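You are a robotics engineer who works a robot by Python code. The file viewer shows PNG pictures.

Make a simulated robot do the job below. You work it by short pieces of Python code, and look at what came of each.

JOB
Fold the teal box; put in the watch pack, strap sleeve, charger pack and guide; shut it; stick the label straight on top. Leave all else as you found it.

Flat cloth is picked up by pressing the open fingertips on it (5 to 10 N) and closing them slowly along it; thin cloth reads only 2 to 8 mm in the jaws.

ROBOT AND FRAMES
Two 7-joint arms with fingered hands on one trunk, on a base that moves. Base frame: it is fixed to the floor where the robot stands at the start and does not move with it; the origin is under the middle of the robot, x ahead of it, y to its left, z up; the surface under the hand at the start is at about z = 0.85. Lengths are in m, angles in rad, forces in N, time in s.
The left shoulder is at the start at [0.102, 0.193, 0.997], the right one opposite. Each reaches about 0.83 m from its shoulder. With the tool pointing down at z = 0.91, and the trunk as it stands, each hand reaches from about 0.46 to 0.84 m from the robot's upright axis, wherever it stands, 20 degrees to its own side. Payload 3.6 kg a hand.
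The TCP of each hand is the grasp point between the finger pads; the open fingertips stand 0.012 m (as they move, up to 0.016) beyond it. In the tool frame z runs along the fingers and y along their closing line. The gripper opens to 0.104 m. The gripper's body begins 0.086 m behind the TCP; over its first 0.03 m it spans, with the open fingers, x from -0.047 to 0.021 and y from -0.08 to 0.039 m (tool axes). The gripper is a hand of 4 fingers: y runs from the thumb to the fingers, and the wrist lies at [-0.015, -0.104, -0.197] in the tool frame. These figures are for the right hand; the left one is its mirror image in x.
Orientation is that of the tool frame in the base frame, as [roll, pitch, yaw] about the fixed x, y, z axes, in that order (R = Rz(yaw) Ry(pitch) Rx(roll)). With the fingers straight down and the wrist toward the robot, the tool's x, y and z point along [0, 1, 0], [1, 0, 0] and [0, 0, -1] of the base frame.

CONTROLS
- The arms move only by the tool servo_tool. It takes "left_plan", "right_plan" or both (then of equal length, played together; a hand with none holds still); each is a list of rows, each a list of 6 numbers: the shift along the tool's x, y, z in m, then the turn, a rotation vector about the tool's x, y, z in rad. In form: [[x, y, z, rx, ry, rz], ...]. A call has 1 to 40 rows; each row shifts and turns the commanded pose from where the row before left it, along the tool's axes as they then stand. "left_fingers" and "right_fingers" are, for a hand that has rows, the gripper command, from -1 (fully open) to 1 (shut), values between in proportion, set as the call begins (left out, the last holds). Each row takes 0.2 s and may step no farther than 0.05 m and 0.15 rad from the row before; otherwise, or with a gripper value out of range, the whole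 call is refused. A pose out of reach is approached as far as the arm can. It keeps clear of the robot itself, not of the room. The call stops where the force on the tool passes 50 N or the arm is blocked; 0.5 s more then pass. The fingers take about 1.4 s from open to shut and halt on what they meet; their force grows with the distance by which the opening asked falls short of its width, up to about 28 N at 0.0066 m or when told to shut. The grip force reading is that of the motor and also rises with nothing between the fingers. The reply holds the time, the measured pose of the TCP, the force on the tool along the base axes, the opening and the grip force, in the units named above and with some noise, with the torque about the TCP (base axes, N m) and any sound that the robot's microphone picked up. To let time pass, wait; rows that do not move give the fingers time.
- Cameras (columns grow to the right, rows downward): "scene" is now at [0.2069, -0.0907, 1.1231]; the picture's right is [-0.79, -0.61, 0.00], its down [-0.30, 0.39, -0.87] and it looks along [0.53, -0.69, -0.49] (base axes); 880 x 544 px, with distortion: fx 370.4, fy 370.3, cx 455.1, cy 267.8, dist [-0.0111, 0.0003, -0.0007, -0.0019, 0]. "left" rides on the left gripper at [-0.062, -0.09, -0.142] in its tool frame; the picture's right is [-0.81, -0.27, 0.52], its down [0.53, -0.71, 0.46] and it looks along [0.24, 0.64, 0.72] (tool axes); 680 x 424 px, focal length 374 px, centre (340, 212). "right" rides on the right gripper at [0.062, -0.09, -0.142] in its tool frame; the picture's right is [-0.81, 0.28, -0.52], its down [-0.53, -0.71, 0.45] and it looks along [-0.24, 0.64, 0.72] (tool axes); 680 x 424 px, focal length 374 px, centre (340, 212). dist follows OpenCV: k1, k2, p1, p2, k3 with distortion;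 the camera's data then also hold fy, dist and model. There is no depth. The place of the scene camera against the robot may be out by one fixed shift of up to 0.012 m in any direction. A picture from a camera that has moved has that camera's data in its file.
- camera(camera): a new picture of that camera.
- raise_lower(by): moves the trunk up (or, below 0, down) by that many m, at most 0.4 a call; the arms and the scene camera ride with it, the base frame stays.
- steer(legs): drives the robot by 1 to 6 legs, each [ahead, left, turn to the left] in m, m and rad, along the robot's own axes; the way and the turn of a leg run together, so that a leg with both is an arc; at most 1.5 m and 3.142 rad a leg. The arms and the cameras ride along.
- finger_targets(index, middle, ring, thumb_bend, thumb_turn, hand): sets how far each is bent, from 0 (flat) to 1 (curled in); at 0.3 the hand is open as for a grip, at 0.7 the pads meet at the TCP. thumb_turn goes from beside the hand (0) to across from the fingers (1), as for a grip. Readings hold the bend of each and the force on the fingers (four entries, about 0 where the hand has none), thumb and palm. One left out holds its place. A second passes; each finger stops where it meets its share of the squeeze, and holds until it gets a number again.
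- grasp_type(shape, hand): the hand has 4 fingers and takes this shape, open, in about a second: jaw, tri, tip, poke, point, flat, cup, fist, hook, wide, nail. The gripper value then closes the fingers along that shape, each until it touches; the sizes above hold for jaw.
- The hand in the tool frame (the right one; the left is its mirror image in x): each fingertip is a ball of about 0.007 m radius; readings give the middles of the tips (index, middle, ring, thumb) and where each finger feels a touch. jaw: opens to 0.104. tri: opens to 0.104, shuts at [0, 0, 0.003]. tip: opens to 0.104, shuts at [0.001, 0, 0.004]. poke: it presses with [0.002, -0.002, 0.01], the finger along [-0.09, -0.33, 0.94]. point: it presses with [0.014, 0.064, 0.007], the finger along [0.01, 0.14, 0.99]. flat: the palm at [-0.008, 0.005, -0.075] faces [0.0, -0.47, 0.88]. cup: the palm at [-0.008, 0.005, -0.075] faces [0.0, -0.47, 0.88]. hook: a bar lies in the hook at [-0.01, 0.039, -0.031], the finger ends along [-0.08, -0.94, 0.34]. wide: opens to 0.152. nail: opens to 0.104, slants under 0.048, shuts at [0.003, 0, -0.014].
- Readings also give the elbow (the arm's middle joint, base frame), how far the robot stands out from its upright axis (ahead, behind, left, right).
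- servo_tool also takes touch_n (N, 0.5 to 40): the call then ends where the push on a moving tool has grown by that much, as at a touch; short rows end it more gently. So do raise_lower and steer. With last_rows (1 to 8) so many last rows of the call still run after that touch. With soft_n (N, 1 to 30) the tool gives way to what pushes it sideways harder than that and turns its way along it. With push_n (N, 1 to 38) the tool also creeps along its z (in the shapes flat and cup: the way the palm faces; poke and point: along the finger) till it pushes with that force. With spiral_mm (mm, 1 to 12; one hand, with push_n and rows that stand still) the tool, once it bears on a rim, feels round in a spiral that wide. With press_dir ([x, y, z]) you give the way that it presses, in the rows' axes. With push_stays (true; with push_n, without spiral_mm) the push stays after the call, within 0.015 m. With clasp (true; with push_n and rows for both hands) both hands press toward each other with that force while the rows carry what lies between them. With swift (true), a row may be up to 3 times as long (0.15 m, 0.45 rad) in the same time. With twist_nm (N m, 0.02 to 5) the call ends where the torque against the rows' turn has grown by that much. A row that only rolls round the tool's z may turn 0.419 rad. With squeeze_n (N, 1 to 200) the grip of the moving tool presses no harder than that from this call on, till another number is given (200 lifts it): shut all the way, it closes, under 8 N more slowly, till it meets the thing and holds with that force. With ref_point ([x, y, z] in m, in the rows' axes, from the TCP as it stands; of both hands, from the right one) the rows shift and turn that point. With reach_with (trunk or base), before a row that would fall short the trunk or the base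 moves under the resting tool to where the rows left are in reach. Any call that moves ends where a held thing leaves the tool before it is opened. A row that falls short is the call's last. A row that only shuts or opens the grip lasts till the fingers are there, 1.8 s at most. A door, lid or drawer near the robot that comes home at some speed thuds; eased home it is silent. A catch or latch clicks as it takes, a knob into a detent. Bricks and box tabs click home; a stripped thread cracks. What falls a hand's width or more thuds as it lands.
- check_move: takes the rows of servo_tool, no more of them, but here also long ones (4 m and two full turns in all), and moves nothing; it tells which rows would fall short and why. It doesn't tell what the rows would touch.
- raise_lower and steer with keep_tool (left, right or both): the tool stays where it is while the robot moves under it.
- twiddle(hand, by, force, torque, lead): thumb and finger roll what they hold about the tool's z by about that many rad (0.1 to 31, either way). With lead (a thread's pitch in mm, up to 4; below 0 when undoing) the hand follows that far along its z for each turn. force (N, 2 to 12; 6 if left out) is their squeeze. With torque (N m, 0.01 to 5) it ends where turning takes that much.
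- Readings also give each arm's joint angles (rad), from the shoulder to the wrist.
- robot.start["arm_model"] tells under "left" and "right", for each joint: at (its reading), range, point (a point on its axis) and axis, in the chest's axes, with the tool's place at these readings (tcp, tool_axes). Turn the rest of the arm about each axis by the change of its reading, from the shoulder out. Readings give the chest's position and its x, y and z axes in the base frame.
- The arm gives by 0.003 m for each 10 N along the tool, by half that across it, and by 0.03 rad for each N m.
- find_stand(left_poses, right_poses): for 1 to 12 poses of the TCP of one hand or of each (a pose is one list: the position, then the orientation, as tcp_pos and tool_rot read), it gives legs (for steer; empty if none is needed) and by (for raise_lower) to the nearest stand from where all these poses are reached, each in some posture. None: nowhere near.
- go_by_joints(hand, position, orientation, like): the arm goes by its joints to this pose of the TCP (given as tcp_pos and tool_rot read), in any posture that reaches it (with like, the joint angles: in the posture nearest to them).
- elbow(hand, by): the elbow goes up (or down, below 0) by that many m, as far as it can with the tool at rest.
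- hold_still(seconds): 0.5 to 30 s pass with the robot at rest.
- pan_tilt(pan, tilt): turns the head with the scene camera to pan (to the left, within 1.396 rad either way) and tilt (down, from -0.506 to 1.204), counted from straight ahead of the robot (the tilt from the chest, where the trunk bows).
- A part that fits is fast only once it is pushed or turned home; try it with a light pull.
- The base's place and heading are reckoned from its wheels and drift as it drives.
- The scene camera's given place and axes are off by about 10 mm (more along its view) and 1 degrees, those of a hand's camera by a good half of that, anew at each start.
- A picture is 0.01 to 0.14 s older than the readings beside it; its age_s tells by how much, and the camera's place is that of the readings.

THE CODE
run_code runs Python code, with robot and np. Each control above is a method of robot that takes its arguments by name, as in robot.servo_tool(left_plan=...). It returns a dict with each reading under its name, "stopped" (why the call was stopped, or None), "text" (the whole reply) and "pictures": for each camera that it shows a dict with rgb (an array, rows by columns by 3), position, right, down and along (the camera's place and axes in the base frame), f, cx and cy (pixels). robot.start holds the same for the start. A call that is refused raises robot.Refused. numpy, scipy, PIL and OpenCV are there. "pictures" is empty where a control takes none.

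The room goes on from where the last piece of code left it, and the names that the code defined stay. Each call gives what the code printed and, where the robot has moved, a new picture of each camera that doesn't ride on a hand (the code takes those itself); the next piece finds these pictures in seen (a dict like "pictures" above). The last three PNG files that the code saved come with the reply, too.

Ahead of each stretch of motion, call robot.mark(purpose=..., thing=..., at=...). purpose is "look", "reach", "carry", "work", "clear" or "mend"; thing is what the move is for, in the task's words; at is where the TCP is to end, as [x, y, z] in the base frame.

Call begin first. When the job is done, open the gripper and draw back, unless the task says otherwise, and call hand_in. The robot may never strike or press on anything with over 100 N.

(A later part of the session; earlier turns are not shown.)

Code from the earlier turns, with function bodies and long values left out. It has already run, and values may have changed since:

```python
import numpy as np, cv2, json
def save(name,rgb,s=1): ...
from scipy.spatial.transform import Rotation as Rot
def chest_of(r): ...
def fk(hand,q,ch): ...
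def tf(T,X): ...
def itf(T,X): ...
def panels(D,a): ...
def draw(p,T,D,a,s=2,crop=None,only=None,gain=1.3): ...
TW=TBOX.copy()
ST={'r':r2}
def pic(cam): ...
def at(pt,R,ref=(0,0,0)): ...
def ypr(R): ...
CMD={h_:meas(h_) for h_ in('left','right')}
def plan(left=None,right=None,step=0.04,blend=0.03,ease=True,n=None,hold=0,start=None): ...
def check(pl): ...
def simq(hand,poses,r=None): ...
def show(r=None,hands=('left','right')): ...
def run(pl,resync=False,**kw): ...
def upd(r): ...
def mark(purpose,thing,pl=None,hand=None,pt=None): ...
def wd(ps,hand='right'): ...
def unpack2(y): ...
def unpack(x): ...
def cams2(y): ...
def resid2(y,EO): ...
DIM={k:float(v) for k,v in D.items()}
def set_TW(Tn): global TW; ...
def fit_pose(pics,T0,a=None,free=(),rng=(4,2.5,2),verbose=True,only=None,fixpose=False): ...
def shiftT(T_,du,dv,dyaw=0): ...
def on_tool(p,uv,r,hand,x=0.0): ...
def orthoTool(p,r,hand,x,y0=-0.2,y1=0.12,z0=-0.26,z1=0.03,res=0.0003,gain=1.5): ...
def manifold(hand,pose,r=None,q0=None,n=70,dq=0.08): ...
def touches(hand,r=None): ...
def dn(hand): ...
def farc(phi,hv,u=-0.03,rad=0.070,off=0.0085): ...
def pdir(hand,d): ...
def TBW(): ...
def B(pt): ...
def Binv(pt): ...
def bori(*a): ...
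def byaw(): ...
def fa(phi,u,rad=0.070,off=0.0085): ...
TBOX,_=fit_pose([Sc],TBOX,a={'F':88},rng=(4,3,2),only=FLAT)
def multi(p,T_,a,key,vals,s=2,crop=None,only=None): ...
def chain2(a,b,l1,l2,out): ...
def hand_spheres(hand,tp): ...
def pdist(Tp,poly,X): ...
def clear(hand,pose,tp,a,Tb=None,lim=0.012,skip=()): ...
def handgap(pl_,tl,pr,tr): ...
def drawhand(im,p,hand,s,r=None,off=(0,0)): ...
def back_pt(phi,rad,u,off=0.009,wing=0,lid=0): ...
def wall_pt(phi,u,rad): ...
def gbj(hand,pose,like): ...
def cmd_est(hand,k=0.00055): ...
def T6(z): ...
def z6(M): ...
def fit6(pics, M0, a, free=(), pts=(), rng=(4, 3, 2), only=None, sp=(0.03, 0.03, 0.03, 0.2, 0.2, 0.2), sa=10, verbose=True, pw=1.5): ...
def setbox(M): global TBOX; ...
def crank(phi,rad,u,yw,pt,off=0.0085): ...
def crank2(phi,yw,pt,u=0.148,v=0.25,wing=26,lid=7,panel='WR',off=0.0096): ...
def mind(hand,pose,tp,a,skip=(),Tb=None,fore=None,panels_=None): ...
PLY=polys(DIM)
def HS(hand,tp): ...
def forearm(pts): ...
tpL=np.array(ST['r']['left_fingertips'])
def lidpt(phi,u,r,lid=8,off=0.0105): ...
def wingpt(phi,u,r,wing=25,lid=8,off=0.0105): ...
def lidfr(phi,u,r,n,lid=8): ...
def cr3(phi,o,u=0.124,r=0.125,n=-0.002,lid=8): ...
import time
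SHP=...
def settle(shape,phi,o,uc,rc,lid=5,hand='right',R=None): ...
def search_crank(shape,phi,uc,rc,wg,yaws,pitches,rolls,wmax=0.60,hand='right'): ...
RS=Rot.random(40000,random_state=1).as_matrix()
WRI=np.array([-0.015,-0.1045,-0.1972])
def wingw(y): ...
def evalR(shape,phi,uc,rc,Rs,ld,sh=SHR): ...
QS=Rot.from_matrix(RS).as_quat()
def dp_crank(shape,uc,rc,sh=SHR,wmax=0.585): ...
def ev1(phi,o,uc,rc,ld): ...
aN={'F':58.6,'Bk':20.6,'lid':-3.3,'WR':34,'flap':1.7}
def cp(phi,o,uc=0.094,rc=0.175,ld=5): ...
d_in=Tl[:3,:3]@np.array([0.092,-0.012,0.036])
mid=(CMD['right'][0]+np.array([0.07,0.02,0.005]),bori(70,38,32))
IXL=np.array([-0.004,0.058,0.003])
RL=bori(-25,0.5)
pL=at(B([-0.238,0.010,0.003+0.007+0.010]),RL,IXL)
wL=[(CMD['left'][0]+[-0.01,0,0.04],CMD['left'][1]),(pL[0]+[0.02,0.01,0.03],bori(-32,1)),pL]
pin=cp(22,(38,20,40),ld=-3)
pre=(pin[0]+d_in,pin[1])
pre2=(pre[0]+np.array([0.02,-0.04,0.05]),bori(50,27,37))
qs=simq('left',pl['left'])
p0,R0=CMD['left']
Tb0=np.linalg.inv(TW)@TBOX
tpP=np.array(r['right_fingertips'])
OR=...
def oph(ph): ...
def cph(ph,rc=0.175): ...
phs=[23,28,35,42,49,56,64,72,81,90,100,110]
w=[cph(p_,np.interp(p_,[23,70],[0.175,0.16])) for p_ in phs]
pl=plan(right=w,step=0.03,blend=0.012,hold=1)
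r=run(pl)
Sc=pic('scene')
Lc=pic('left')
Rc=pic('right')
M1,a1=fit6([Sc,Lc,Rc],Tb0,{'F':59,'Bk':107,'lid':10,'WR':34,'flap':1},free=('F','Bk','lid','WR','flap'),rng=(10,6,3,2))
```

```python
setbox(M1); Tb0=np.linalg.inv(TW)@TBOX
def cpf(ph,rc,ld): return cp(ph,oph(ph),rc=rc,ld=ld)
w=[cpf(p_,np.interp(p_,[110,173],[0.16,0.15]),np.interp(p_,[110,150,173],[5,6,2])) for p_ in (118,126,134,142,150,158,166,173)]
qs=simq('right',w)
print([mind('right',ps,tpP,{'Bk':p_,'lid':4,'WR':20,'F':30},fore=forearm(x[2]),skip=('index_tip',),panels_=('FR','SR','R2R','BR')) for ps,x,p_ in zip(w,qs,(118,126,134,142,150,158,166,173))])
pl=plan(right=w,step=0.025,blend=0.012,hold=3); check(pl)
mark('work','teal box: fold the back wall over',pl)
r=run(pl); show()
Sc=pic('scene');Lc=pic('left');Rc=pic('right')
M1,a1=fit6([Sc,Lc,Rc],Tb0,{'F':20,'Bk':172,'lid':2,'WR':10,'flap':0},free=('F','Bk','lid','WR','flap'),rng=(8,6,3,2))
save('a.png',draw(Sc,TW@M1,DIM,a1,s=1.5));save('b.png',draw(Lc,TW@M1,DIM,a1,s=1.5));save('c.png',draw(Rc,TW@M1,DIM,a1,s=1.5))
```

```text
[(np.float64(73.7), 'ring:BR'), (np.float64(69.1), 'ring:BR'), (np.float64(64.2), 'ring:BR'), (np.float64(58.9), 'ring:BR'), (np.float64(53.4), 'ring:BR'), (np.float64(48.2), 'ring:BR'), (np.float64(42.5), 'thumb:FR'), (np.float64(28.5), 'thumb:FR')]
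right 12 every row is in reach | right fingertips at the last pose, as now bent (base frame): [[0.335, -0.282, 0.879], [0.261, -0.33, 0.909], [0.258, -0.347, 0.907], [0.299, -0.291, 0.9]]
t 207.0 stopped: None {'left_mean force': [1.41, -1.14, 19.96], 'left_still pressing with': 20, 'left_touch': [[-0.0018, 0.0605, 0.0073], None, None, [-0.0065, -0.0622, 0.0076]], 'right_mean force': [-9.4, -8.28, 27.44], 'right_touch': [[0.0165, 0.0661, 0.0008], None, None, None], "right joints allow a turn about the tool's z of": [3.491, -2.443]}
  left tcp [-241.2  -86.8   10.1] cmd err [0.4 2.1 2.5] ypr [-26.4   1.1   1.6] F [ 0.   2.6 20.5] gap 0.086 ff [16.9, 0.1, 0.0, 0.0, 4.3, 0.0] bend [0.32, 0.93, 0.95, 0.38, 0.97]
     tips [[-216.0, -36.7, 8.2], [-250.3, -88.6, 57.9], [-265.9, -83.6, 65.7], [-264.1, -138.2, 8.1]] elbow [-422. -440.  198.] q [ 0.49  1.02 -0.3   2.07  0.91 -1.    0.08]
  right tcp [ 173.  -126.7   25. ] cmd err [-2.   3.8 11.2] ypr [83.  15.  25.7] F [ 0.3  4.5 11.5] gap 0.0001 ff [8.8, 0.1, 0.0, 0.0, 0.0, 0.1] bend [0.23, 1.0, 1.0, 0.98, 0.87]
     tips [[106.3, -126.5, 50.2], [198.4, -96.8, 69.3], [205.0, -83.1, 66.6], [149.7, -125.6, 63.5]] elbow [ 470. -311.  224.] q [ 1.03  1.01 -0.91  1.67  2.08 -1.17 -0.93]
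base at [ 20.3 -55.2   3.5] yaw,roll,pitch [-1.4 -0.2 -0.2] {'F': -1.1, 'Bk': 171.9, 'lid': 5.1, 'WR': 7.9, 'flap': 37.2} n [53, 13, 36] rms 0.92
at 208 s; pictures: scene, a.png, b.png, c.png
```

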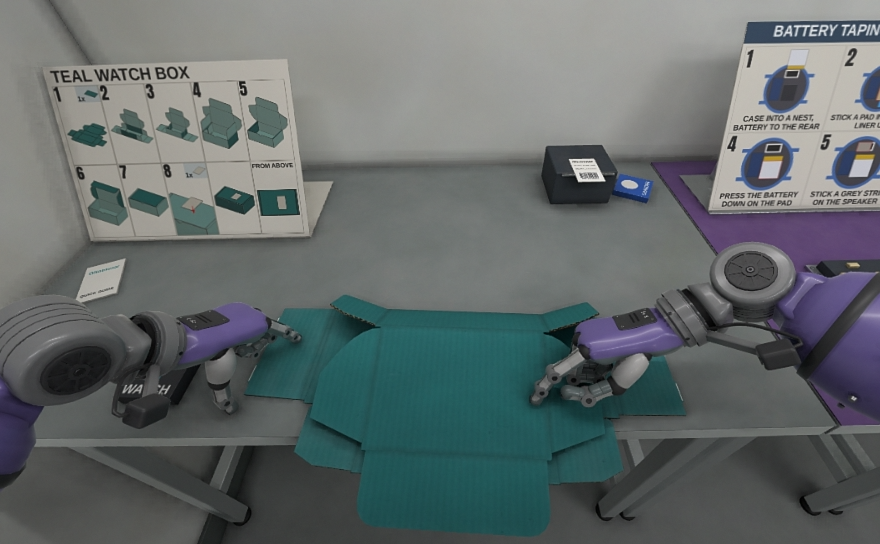

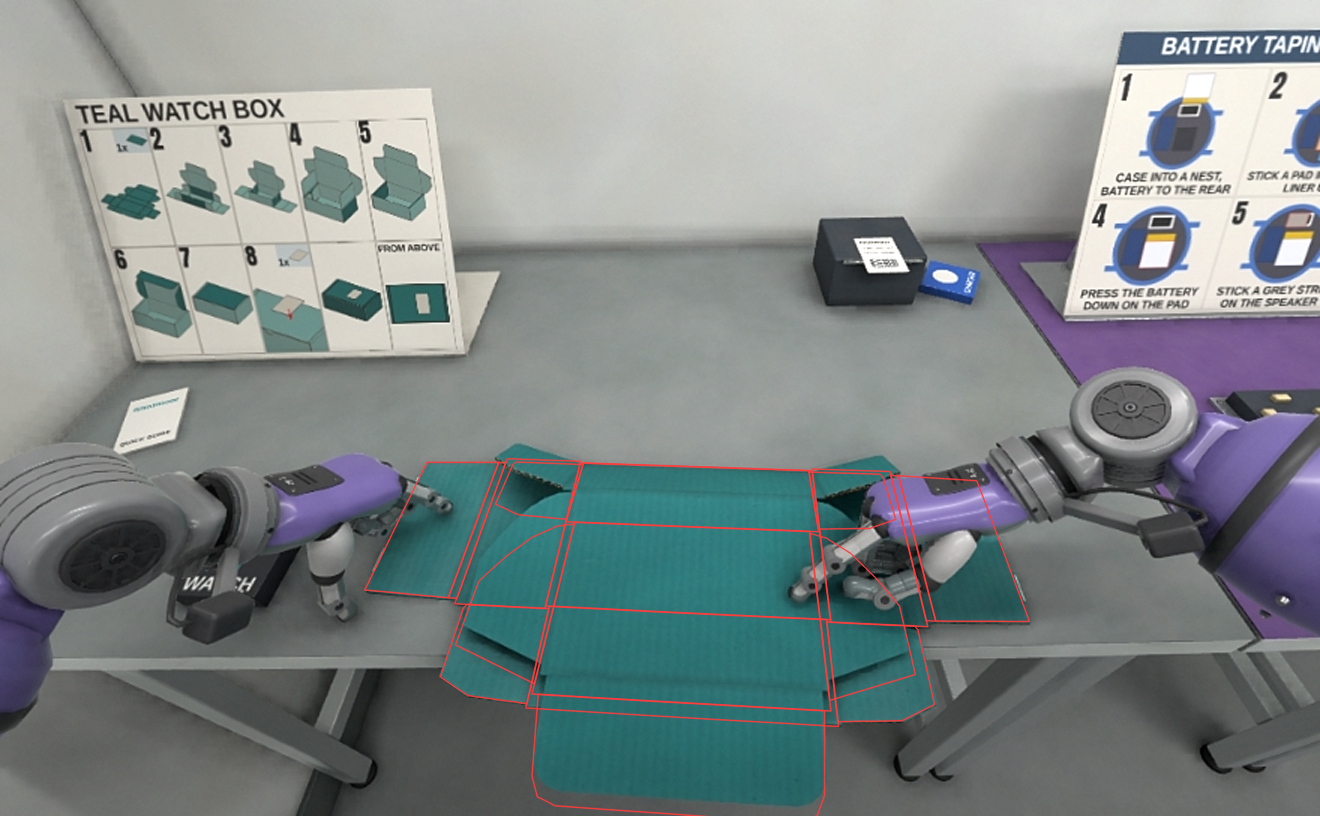

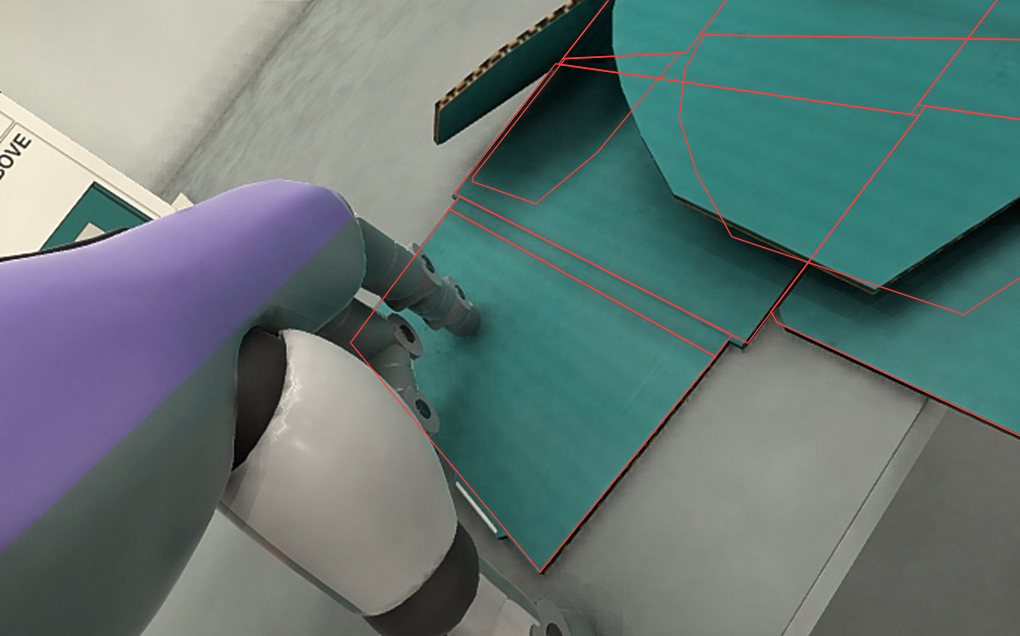

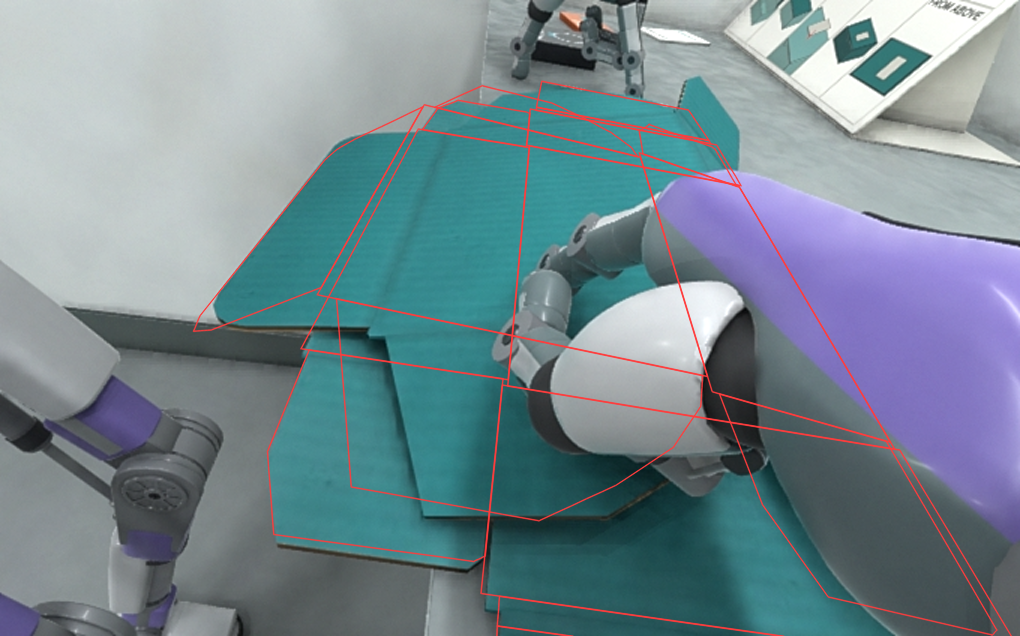

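```python
best=None
for bk,ld in ((145,35),(150,30),(155,22),(140,45)):
    M2,a2=fit6([Sc,Lc,Rc],Tb0,{'F':5,'Bk':bk,'lid':ld,'WR':10,'WL':0,'flap':0,'BL':-30,'BR':-30},free=('F','Bk','lid','WR','WL','flap','BL','BR'),rng=(10,8,6,3,2),sp=(.002,.002,.001,.01,.01,.01),sa=15)
    if bk==150: best=(M2,a2)
M2,a2=best
save('a.png',draw(Sc,TW@M2,DIM,a2,s=3,crop=(240,700,270,544)));save('b.png',draw(Lc,TW@M2,DIM,a2,s=1.5));save('c.png',draw(Rc,TW@M2,DIM,a2,s=1.5))
```

```text
base at [ 20.7 -55.2   2.7] yaw,roll,pitch [-1.4  0.   0.1] {'F': -1.3, 'Bk': 144.5, 'lid': 50.7, 'WR': -15.9, 'WL': 1.0, 'flap': -4.1, 'BL': -15.6, 'BR': -17.2} n [100, 17, 65] rms 0.87
base at [ 20.7 -55.1   2.6] yaw,roll,pitch [-1.4  0.1  0. ] {'F': -1.3, 'Bk': 144.4, 'lid': 50.7, 'WR': -15.9, 'WL': 1.1, 'flap': -3.1, 'BL': -15.6, 'BR': -17.2} n [100, 17, 72] rms 0.86
base at [ 20.7 -55.2   2.6] yaw,roll,pitch [-1.4  0.1  0.1] {'F': -1.3, 'Bk': 144.5, 'lid': 50.8, 'WR': -15.9, 'WL': 1.0, 'flap': -3.6, 'BL': -15.5, 'BR': -17.3} n [99, 17, 73] rms 0.88
base at [ 20.7 -55.2   2.7] yaw,roll,pitch [-1.4  0.   0.1] {'F': -1.4, 'Bk': 144.4, 'lid': 50.8, 'WR': -15.9, 'WL': 1.0, 'flap': -4.2, 'BL': -15.6, 'BR': -17.2} n [100, 17, 64] rms 0.87
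at 208 s; pictures: a.png, b.png, c.png
```

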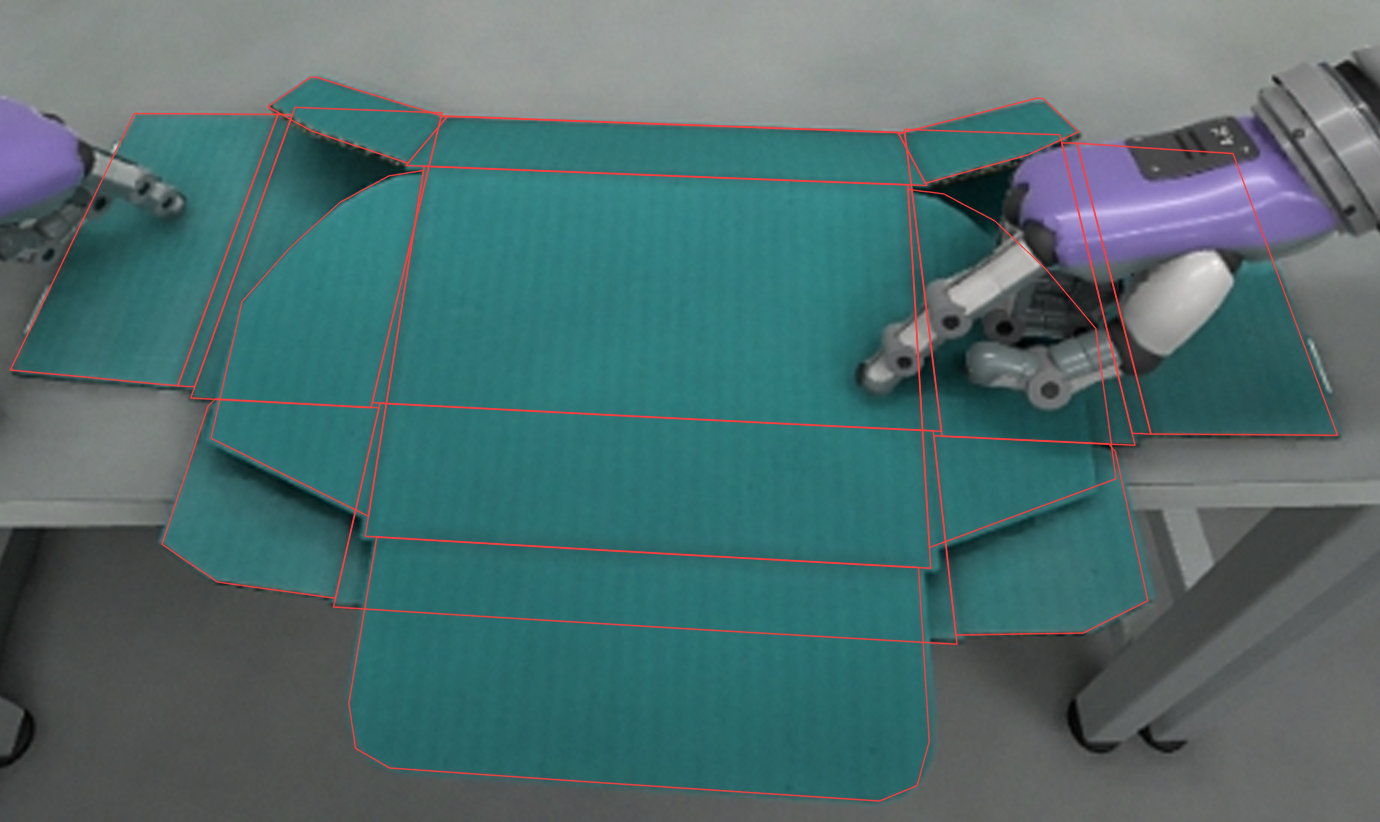

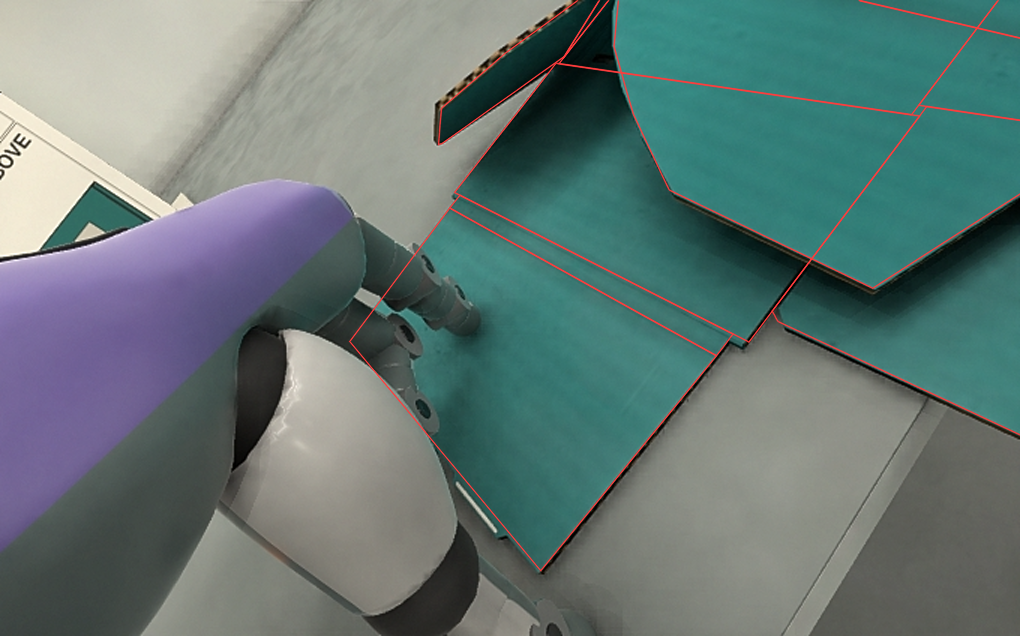

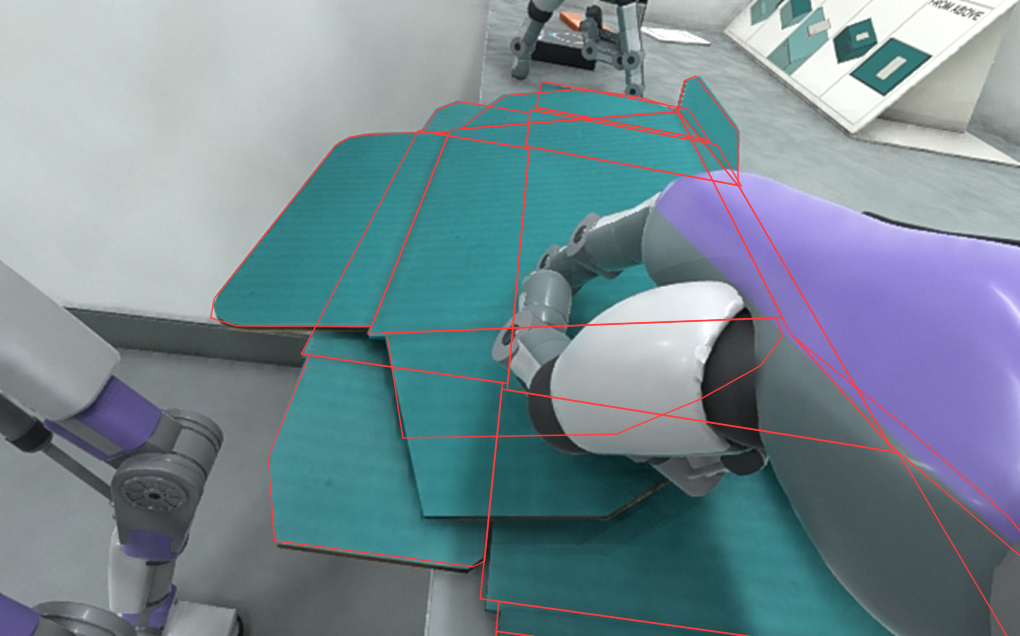

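```python
setbox(M2); Tb0=np.linalg.inv(TW)@TBOX
seq=[(144,44,170),(142,32,156),(130,28,144),(115,27,128),(100,26,112),(85,25,97),(72,24,84),(60,22,70)]
w=[cp(p_,oph(o_),rc=0.152,ld=l_) for p_,l_,o_ in seq]
pl=plan(right=w,step=0.03,blend=0.015,hold=2); check(pl)
mark('work','teal box: let the back wall spring back',pl)
r=run(pl); show()
Sc=pic('scene');Lc=pic('left');Rc=pic('right')
save('a.png',multi(Sc,TBOX,{'F':50,'lid':20,'WR':30},'Bk',[60,70,80,90],s=1.5,only=['Bk','lid','BL']));save('b.png',Lc['rgb'],1.5);save('c.png',Rc['rgb'],1.5)
```

```text
right 13 every row is in reach | right fingertips at the last pose, as now bent (base frame): [[0.379, -0.484, 0.99], [0.289, -0.497, 1.002], [0.28, -0.511, 1.0], [0.341, -0.478, 1.003]]
t 213.3 stopped: None {'left_mean force': [0.34, -0.61, 19.0], 'left_still pressing with': 20, 'left_touch': [[-0.0029, 0.0597, 0.0084], None, None, [-0.0044, -0.0616, 0.0081]], 'right_mean force': [0.01, -0.25, 0.1], "right joints allow a turn about the tool's z of": [3.316, -0.873]}
  left tcp [-241.6  -86.4   10.2] cmd err [0.  2.5 2.6] ypr [-26.3   1.3   1.5] F [-0.1 -0.3 19.5] gap 0.0865 ff [15.8, 0.1, 0.0, 0.0, 3.5, 0.0] bend [0.33, 0.93, 0.95, 0.38, 0.97]
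     tips [[-216.2, -36.4, 7.9], [-250.8, -88.3, 58.0], [-266.5, -83.3, 65.8], [-266.6, -135.9, 7.9]] elbow [-426. -438.  194.] q [ 0.48  1.01 -0.3   2.07  0.91 -1.    0.08]
  right tcp [166.7  57.7 110.3] cmd err [-1.9  1.6 -2. ] ypr [63.9 25.9 23.3] F [-0.4  0.1  0.5] gap 0.0001 ff [0.1, 0.1, 0.0, 0.1, 0.0, 0.1] bend [0.29, 1.0, 1.0, 0.98, 0.87]
     tips [[115.0, 80.2, 140.6], [207.7, 69.7, 151.3], [218.9, 80.0, 148.3], [151.3, 63.2, 152.2]] elbow [ 425. -243.  228.] q [ 1.27  0.8  -0.8   1.26  2.1  -1.08 -0.82]
at 215 s; pictures: scene, a.png, b.png, c.png
```

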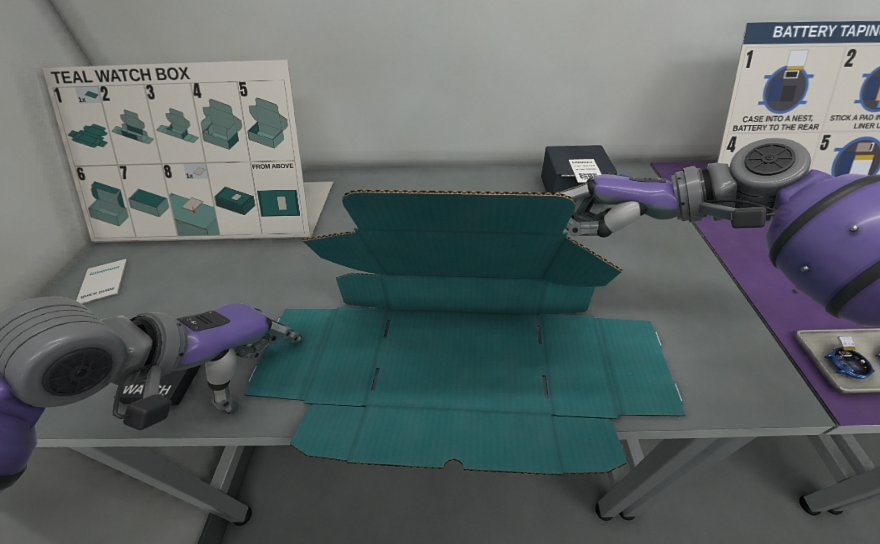

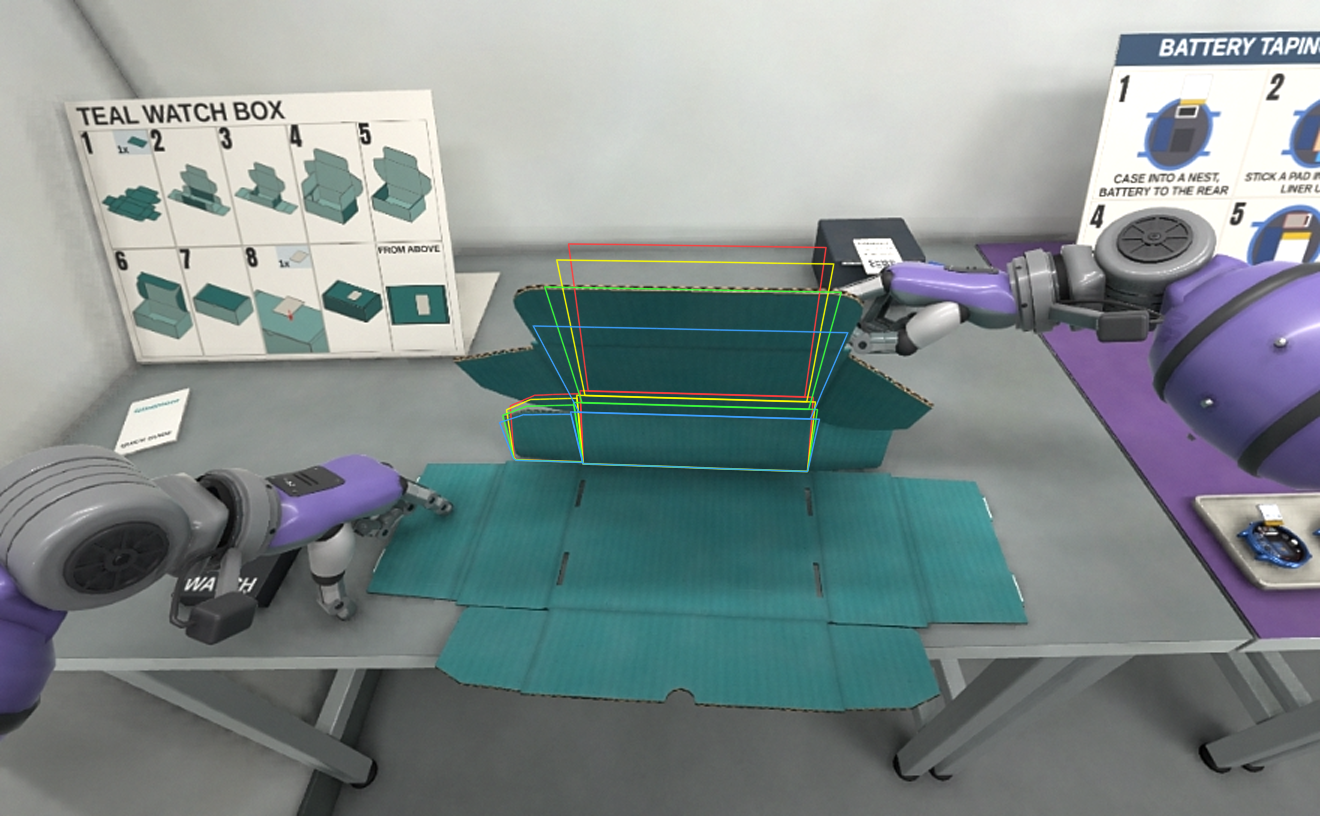

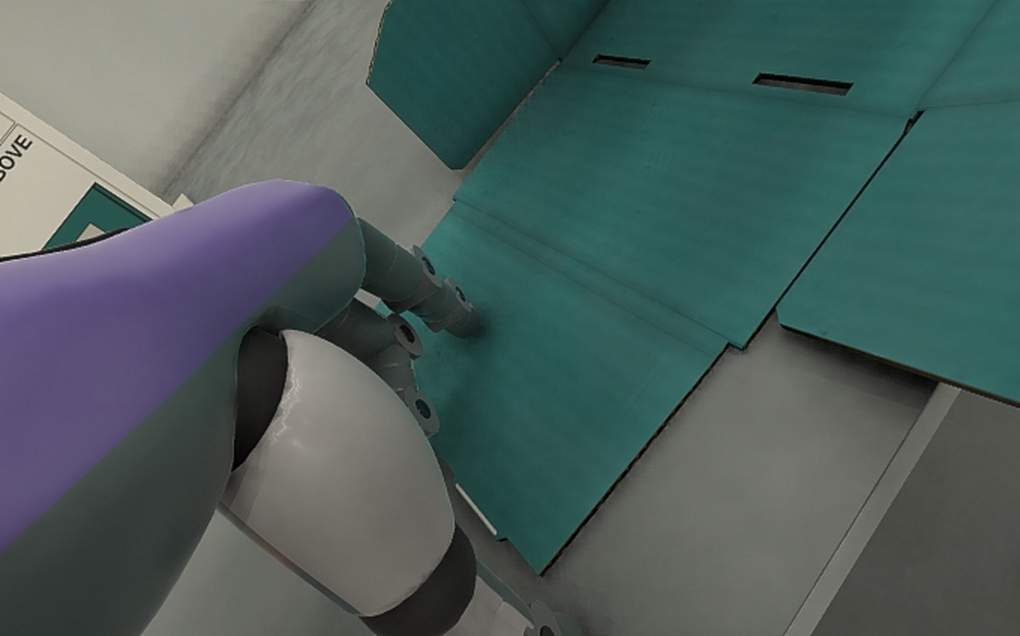

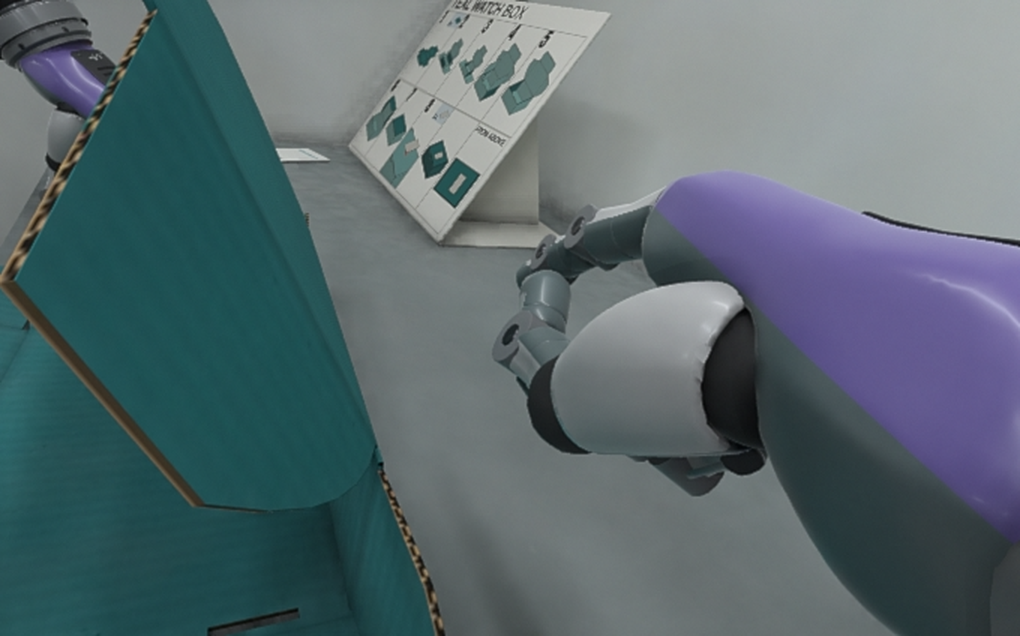

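```python
M2,a2=fit6([Sc,Lc,Rc],Tb0,{'F':15,'Bk':90,'lid':26,'WR':30,'WL':0,'flap':0,'BL':-4,'BR':-4},free=('F','Bk','lid','WR','WL','flap','BL','BR'),rng=(10,8,6,3,2),sp=(.002,.002,.001,.01,.01,.01),sa=15)
save('a.png',draw(Sc,TW@M2,DIM,a2,s=3,crop=(240,700,170,490)));save('b.png',draw(Lc,TW@M2,DIM,a2,s=1.5));save('c.png',draw(Rc,TW@M2,DIM,a2,s=1.5))
```

```text
base at [ 21.5 -55.1   1.4] yaw,roll,pitch [-1.4 -0.1  0.3] {'F': 18.2, 'Bk': 87.3, 'lid': 28.3, 'WR': 24.6, 'WL': -1.5, 'flap': -0.8, 'BL': -5.0, 'BR': -6.3} n [171, 21, 13] rms 0.62
at 215 s; pictures: a.png, b.png, c.png
```

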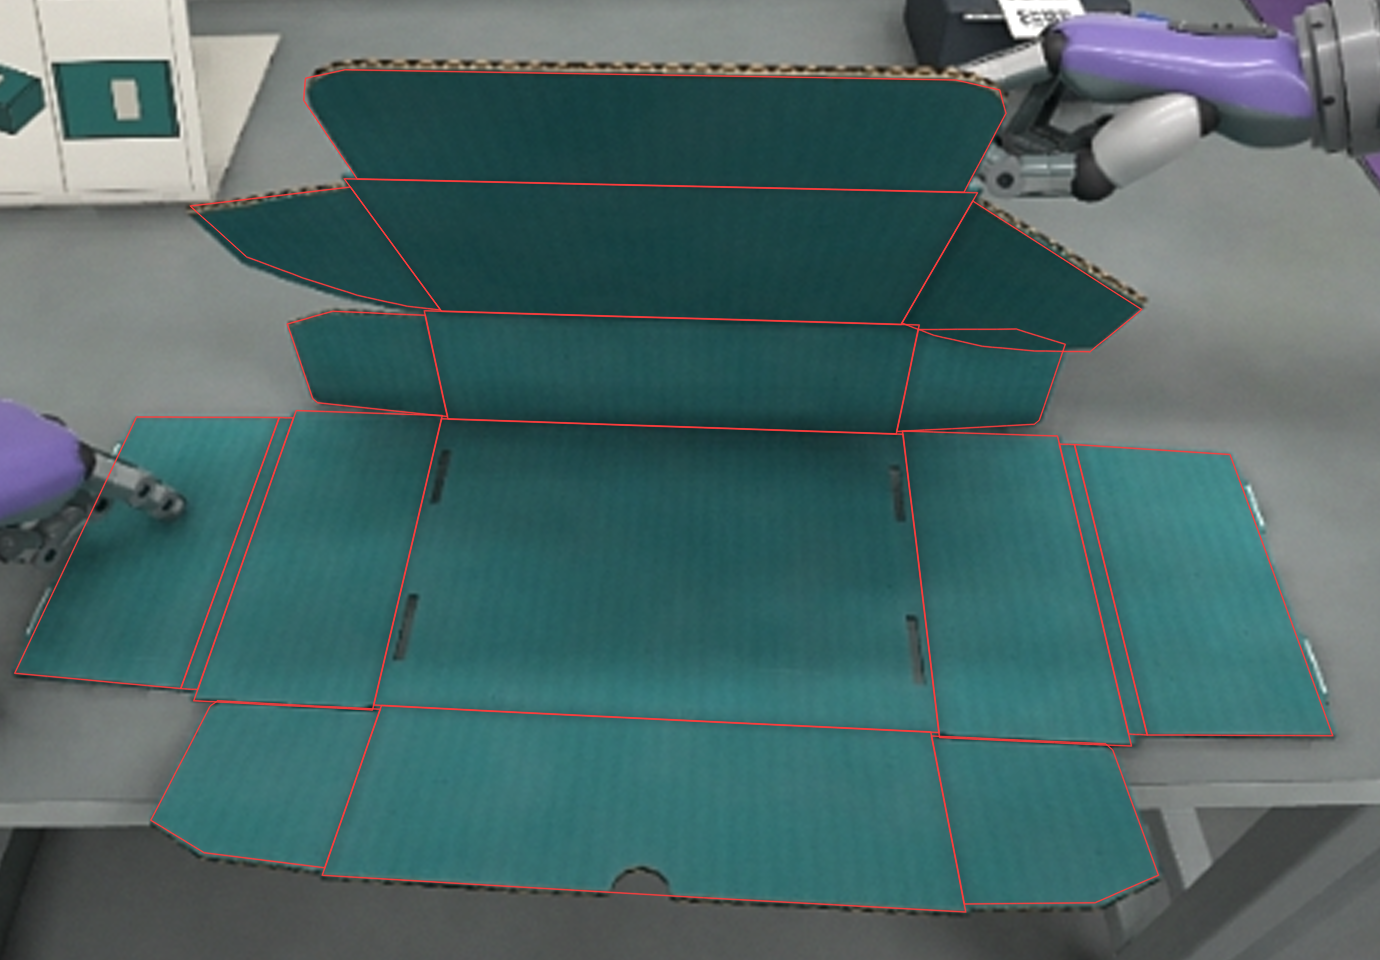

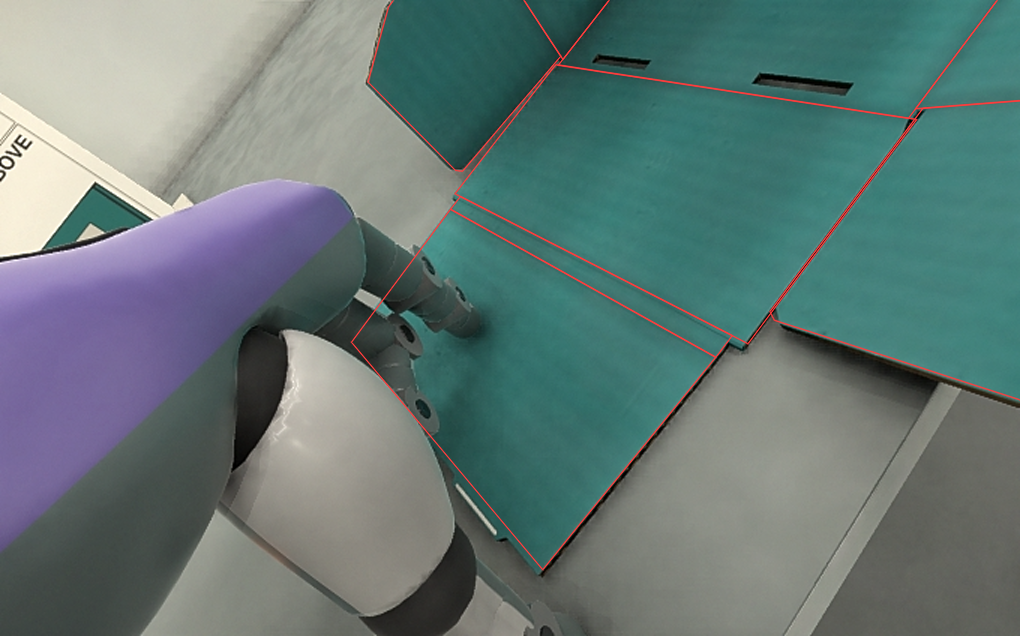

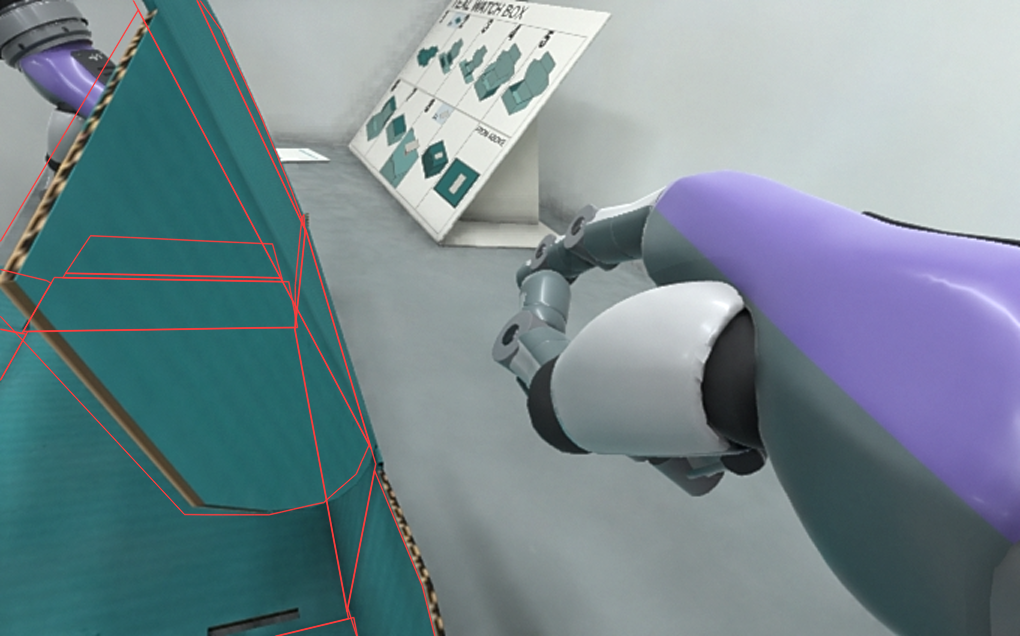

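```python
setbox(M2); Tb0=np.linalg.inv(TW)@TBOX; AN=dict(a2)
def shoulder(hand): return itf(TW,fk(hand,ST['r'][hand+'_joint angles'],chest_of(ST['r']))[2][1])
def hs2(hand,tp):
    C,Rr,N=HS(hand,tp); sx=1 if hand=='right' else -1
    return C,Rr,N
def panel_d(a,X,Rr,names):
    P=panels(DIM,a); Tb=TBW()@T6([0,0,0.003,0,0,0]); out={}
    for k in names: out[k]=pdist(Tb@P[k],PLY[k],X.reshape(-1,3)).reshape(X.shape[:-1])-Rr
    return out
def cpt(a,panel,q,off=0.0105):
    P=panels(DIM,a); return B(tf(P[panel],[q[0],q[1],-off])+[0,0,0.003])
def evalG(hand,tp,di,p0,a,pushed,obst,Rs,sh,margin=0.006,wmin=0.31,wmax=0.59,other=None,nmax=3500,pre=None):
    sx=1 if hand=='right' else -1; ref=np.array(tp[di]); C,Rr,N=hs2(hand,tp)
    wr=p0+Rs@(WRI*[sx,1,1]-ref); w=np.linalg.norm(wr-sh,axis=1)
    d0=(wr-sh)/w[:,None]; ax=Rs@np.array([0,0.46,0.888])
    # rough forearm direction: from an elbow that stands out and down
    side=np.array([sx*0.8,-0.1,-0.55]); side=side-(d0@side)[:,None]*d0; side/=np.linalg.norm(side,axis=1)[:,None]
    h=np.sqrt(np.maximum(0.305**2-(w/2)**2,0)); el=(wr+sh)/2+side*h[:,None]; fd=wr-el; fd/=np.linalg.norm(fd,axis=1)[:,None]
    bend=np.degrees(np.arccos(np.clip((fd*ax).sum(1),-1,1)))
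    up=(Rs@np.array([sx*0.6,0.7,-0.38]))[:,2]
    ok=(w>wmin)&(w<wmax)&(bend<92)&(up>0.25)&((wr[:,2]>0.085)|(wr[:,1]<-0.25))
    if pre is not None: ok&=pre(Rs,wr)
    ok=np.where(ok)[0][:nmax*3]
    nm=['index','middle','ring','thumb'][di]; near=np.linalg.norm(C-ref,axis=1)
    # quick test with a few spheres first
    for sel in (np.r_[np.argsort(near)[[3,6,10,16]],np.arange(0,len(C),12)],np.arange(len(C))):
        X=p0+np.einsum('nij,kj->nki',Rs[ok],C[sel]-ref); D=panel_d(a,X,Rr[sel],list(pushed)+list(obst))
        need=np.clip((near[sel]-0.012)*0.15,-0.001,margin); m=np.full(len(ok),1.0); raw=np.full(len(ok),1.0)
        for k in D:
            m=np.minimum(m,(D[k]-(need if k in pushed else np.maximum(need,0.002))).min(1)); raw=np.minimum(raw,np.where(near[sel]>0.04,D[k],1).min(1))
        dv=(-0.1604+0.0455*X[...,0])-X[...,1]; dt=np.where(dv>0,np.hypot(dv,np.maximum(X[...,2],0)),X[...,2])-Rr[sel]
        m=np.minimum(m,(dt-np.maximum(need,0.001)).min(1)); raw=np.minimum(raw,np.where(near[sel]>0.04,dt,1).min(1))
        if other is not None:
            do=(np.linalg.norm(X[:,::3,None]-other[0][None,None,::3],axis=3)-Rr[sel][::3,None]-other[1][::3]).min((1,2)); m=np.minimum(m,do-0.02)
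        g=m>0; ok=ok[g]; raw=raw[g]
        if len(sel)<len(C): ok=ok[:nmax]
        if not len(ok): break
    return ok,dict(gap=raw[:len(ok)],w=w[ok],bend=bend[ok],wz=wr[ok][:,2])
def dpG(hand,tp,di,stages,R_start=None,ws=0.15,verbose=True,gapw=0.02,turn=15,**kw):
    # stages: list of (label,p0,a,pushed,obst)
    sh=shoulder(hand); E=[];cs=[]
    for lb,p0,a,pushed,obst in stages:
        i,d=evalG(hand,tp,di,p0,a,pushed,obst,RS,sh,**kw)
        if not len(i): print('none at',lb); return None
        c=(np.maximum(gapw-d['gap'],0)/0.008)**2+(np.maximum(d['w']-0.56,0)/0.015)**2+(np.maximum(0.35-d['w'],0)/0.025)**2+(np.maximum(d['bend']-70,0)/12)**2
        E.append((i,d)); cs.append(c)
    acc=cs[0].copy(); bk=[]
    if R_start is not None: acc+=ws*(2*np.degrees(np.arccos(np.clip(np.abs(QS[E[0][0]]@Rot.from_matrix(R_start).as_quat()),0,1)))/15)**2
    for k in range(1,len(E)):
        ang=2*np.degrees(np.arccos(np.clip(np.abs(QS[E[k-1][0]]@QS[E[k][0]].T),0,1)))
        M=acc[:,None]+(ang/turn)**2; bk.append(M.argmin(0)); acc=M.min(0)+cs[k]
    j=acc.argmin(); path=[j]
    for b in bk[::-1]: path.append(b[path[-1]])
    path=path[::-1]; ps=[at(stages[k][1],RS[E[k][0][j]],tp[di]) for k,j in enumerate(path)]
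    if verbose:
        print('cost',round(acc.min(),1)); qs=simq(hand,ps)
        for k,j in enumerate(path): print('  ',stages[k][0],len(E[k][0]),ypr(ps[k][1]),{kk:round(float(v[j]),3) for kk,v in E[k][1].items()},np.round(qs[k][0],1),round(qs[k][1],3))
    return ps
def A_(**k): d=dict(AN); d.update(k); return d
t0=time.time()
st=[(ph,cpt(A_(F=ph),'F',(0.085,-0.0764-0.066)),A_(F=ph),('F','FR'),('lid','WR','BR','flap','SR')) for ph in (18,35,55,75,95,120,144)]
psF=dpG('right',tpP,0,st,R_start=CMD['right'][1]); print(time.time()-t0)
```

```text
cost 4.4
   18 834 [28.6 65.9 15.3] {'gap': 0.018, 'w': 0.43, 'bend': 64.067, 'wz': -0.063} [-0.3 -0.2  0.2  1.7  2.4 -1.  -2.2] 0.0
   35 1205 [28.6 65.9 15.3] {'gap': 0.022, 'w': 0.411, 'bend': 61.855, 'wz': -0.044} [-0.4 -0.2  0.2  1.8  2.4 -0.9 -2.2] 0.0
   55 1291 [28.6 65.9 15.3] {'gap': 0.026, 'w': 0.394, 'bend': 58.461, 'wz': -0.025} [-0.4 -0.2  0.1  1.9  2.3 -0.9 -2.2] 0.0
   75 1205 [28.6 65.9 15.3] {'gap': 0.031, 'w': 0.384, 'bend': 54.558, 'wz': -0.012} [-0.3 -0.1  0.1  2.   2.3 -0.8 -2.1] 0.0
   95 1001 [21.2 59.  12.4] {'gap': 0.036, 'w': 0.351, 'bend': 50.899, 'wz': 0.023} [-0.4 -0.1  0.1  2.1  2.2 -0.6 -2.1] 0.0
   120 837 [17.6 54.2 14.1] {'gap': 0.026, 'w': 0.341, 'bend': 46.983, 'wz': 0.039} [-0.3 -0.1 -0.   2.1  2.1 -0.3 -1.9] 0.0
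   144 564 [11.4 48.3 15.9] {'gap': 0.014, 'w': 0.338, 'bend': 48.156, 'wz': 0.049} [-0.2  0.1 -0.2  2.1  2.  -0.  -1.8] 0.0
8.801375389099121
at 215 s; pictures: none, as the robot has not moved
```

```python
print(ST['r']['stands out'])
for wz in (0.06,0.03):
    psF=dpG('right',tpP,0,st,R_start=CMD['right'][1],pre=lambda Rs,wr:wr[:,2]>wz,gapw=0.012)
```

```text
[0.627, 0.26, 0.531, 0.477]
cost 14.0
   18 10 [-125.8  -71.8   69.1] {'gap': 0.021, 'w': 0.33, 'bend': 73.897, 'wz': 0.066} [-0.5  0.1 -0.6  2.2  1.3  0.5  0.2] 0.0
   35 32 [-127.5  -77.5   72.9] {'gap': 0.025, 'w': 0.324, 'bend': 70.452, 'wz': 0.066} [-0.5  0.1 -0.6  2.2  1.3  0.5  0.2] 0.0
   55 62 [-134.2  -80.6   79. ] {'gap': 0.031, 'w': 0.335, 'bend': 73.99, 'wz': 0.062} [-0.4  0.1 -0.6  2.2  1.2  0.6  0.2] 0.0
   75 95 [-139.2  -86.1   79.7] {'gap': 0.036, 'w': 0.328, 'bend': 71.64, 'wz': 0.069} [-0.4  0.1 -0.6  2.2  1.2  0.5  0.2] 0.0
   95 153 [-158.3 -105.2   80.6] {'gap': 0.038, 'w': 0.339, 'bend': 69.616, 'wz': 0.061} [-0.3  0.1 -0.6  2.1  1.2  0.6  0.2] 0.0
   120 365 [-139.2  -86.1   79.7] {'gap': 0.033, 'w': 0.334, 'bend': 65.924, 'wz': 0.071} [-0.3 -0.1 -0.4  2.2  1.4  0.4 -0. ] 0.0
   144 478 [-134.2  -80.6   79. ] {'gap': 0.014, 'w': 0.349, 'bend': 63.496, 'wz': 0.061} [-0.2 -0.1 -0.4  2.1  1.5  0.3 -0.1] 0.0
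cost 9.2
   18 24 [-89.3 -46.6  77.5] {'gap': 0.018, 'w': 0.336, 'bend': 63.589, 'wz': 0.042} [-0.7 -0.4 -0.1  2.2  2.  -0.4 -0.8] 0.0
   35 130 [-139.2  -86.1   79.7] {'gap': 0.027, 'w': 0.357, 'bend': 75.304, 'wz': 0.038} [-0.7 -0.4 -0.2  2.1  2.8 -0.4 -1.6] 0.0
   55 234 [-158.3 -105.2   80.6] {'gap': 0.032, 'w': 0.353, 'bend': 74.545, 'wz': 0.042} [-0.6 -0.4 -0.2  2.1  2.8 -0.4 -1.6] 0.0
   75 290 [-156.7 -103.2   82. ] {'gap': 0.037, 'w': 0.344, 'bend': 72.692, 'wz': 0.053} [-0.6 -0.4 -0.3  2.1  2.9 -0.3 -1.6] 0.001
   95 363 [-156.7 -103.2   82. ] {'gap': 0.038, 'w': 0.341, 'bend': 70.1, 'wz': 0.059} [-0.5 -0.4 -0.3  2.1  2.9 -0.3 -1.6] 0.002
   120 553 [-156.7 -103.2   82. ] {'gap': 0.032, 'w': 0.35, 'bend': 66.875, 'wz': 0.055} [-0.4 -0.4 -0.2  2.1  2.9 -0.2 -1.6] 0.003
   144 560 [-139.2  -86.1   79.7] {'gap': 0.012, 'w': 0.353, 'bend': 63.119, 'wz': 0.056} [-0.3 -0.4 -0.2  2.1  2.9 -0.1 -1.6] 0.002
at 215 s; pictures: none, as the robot has not moved
```

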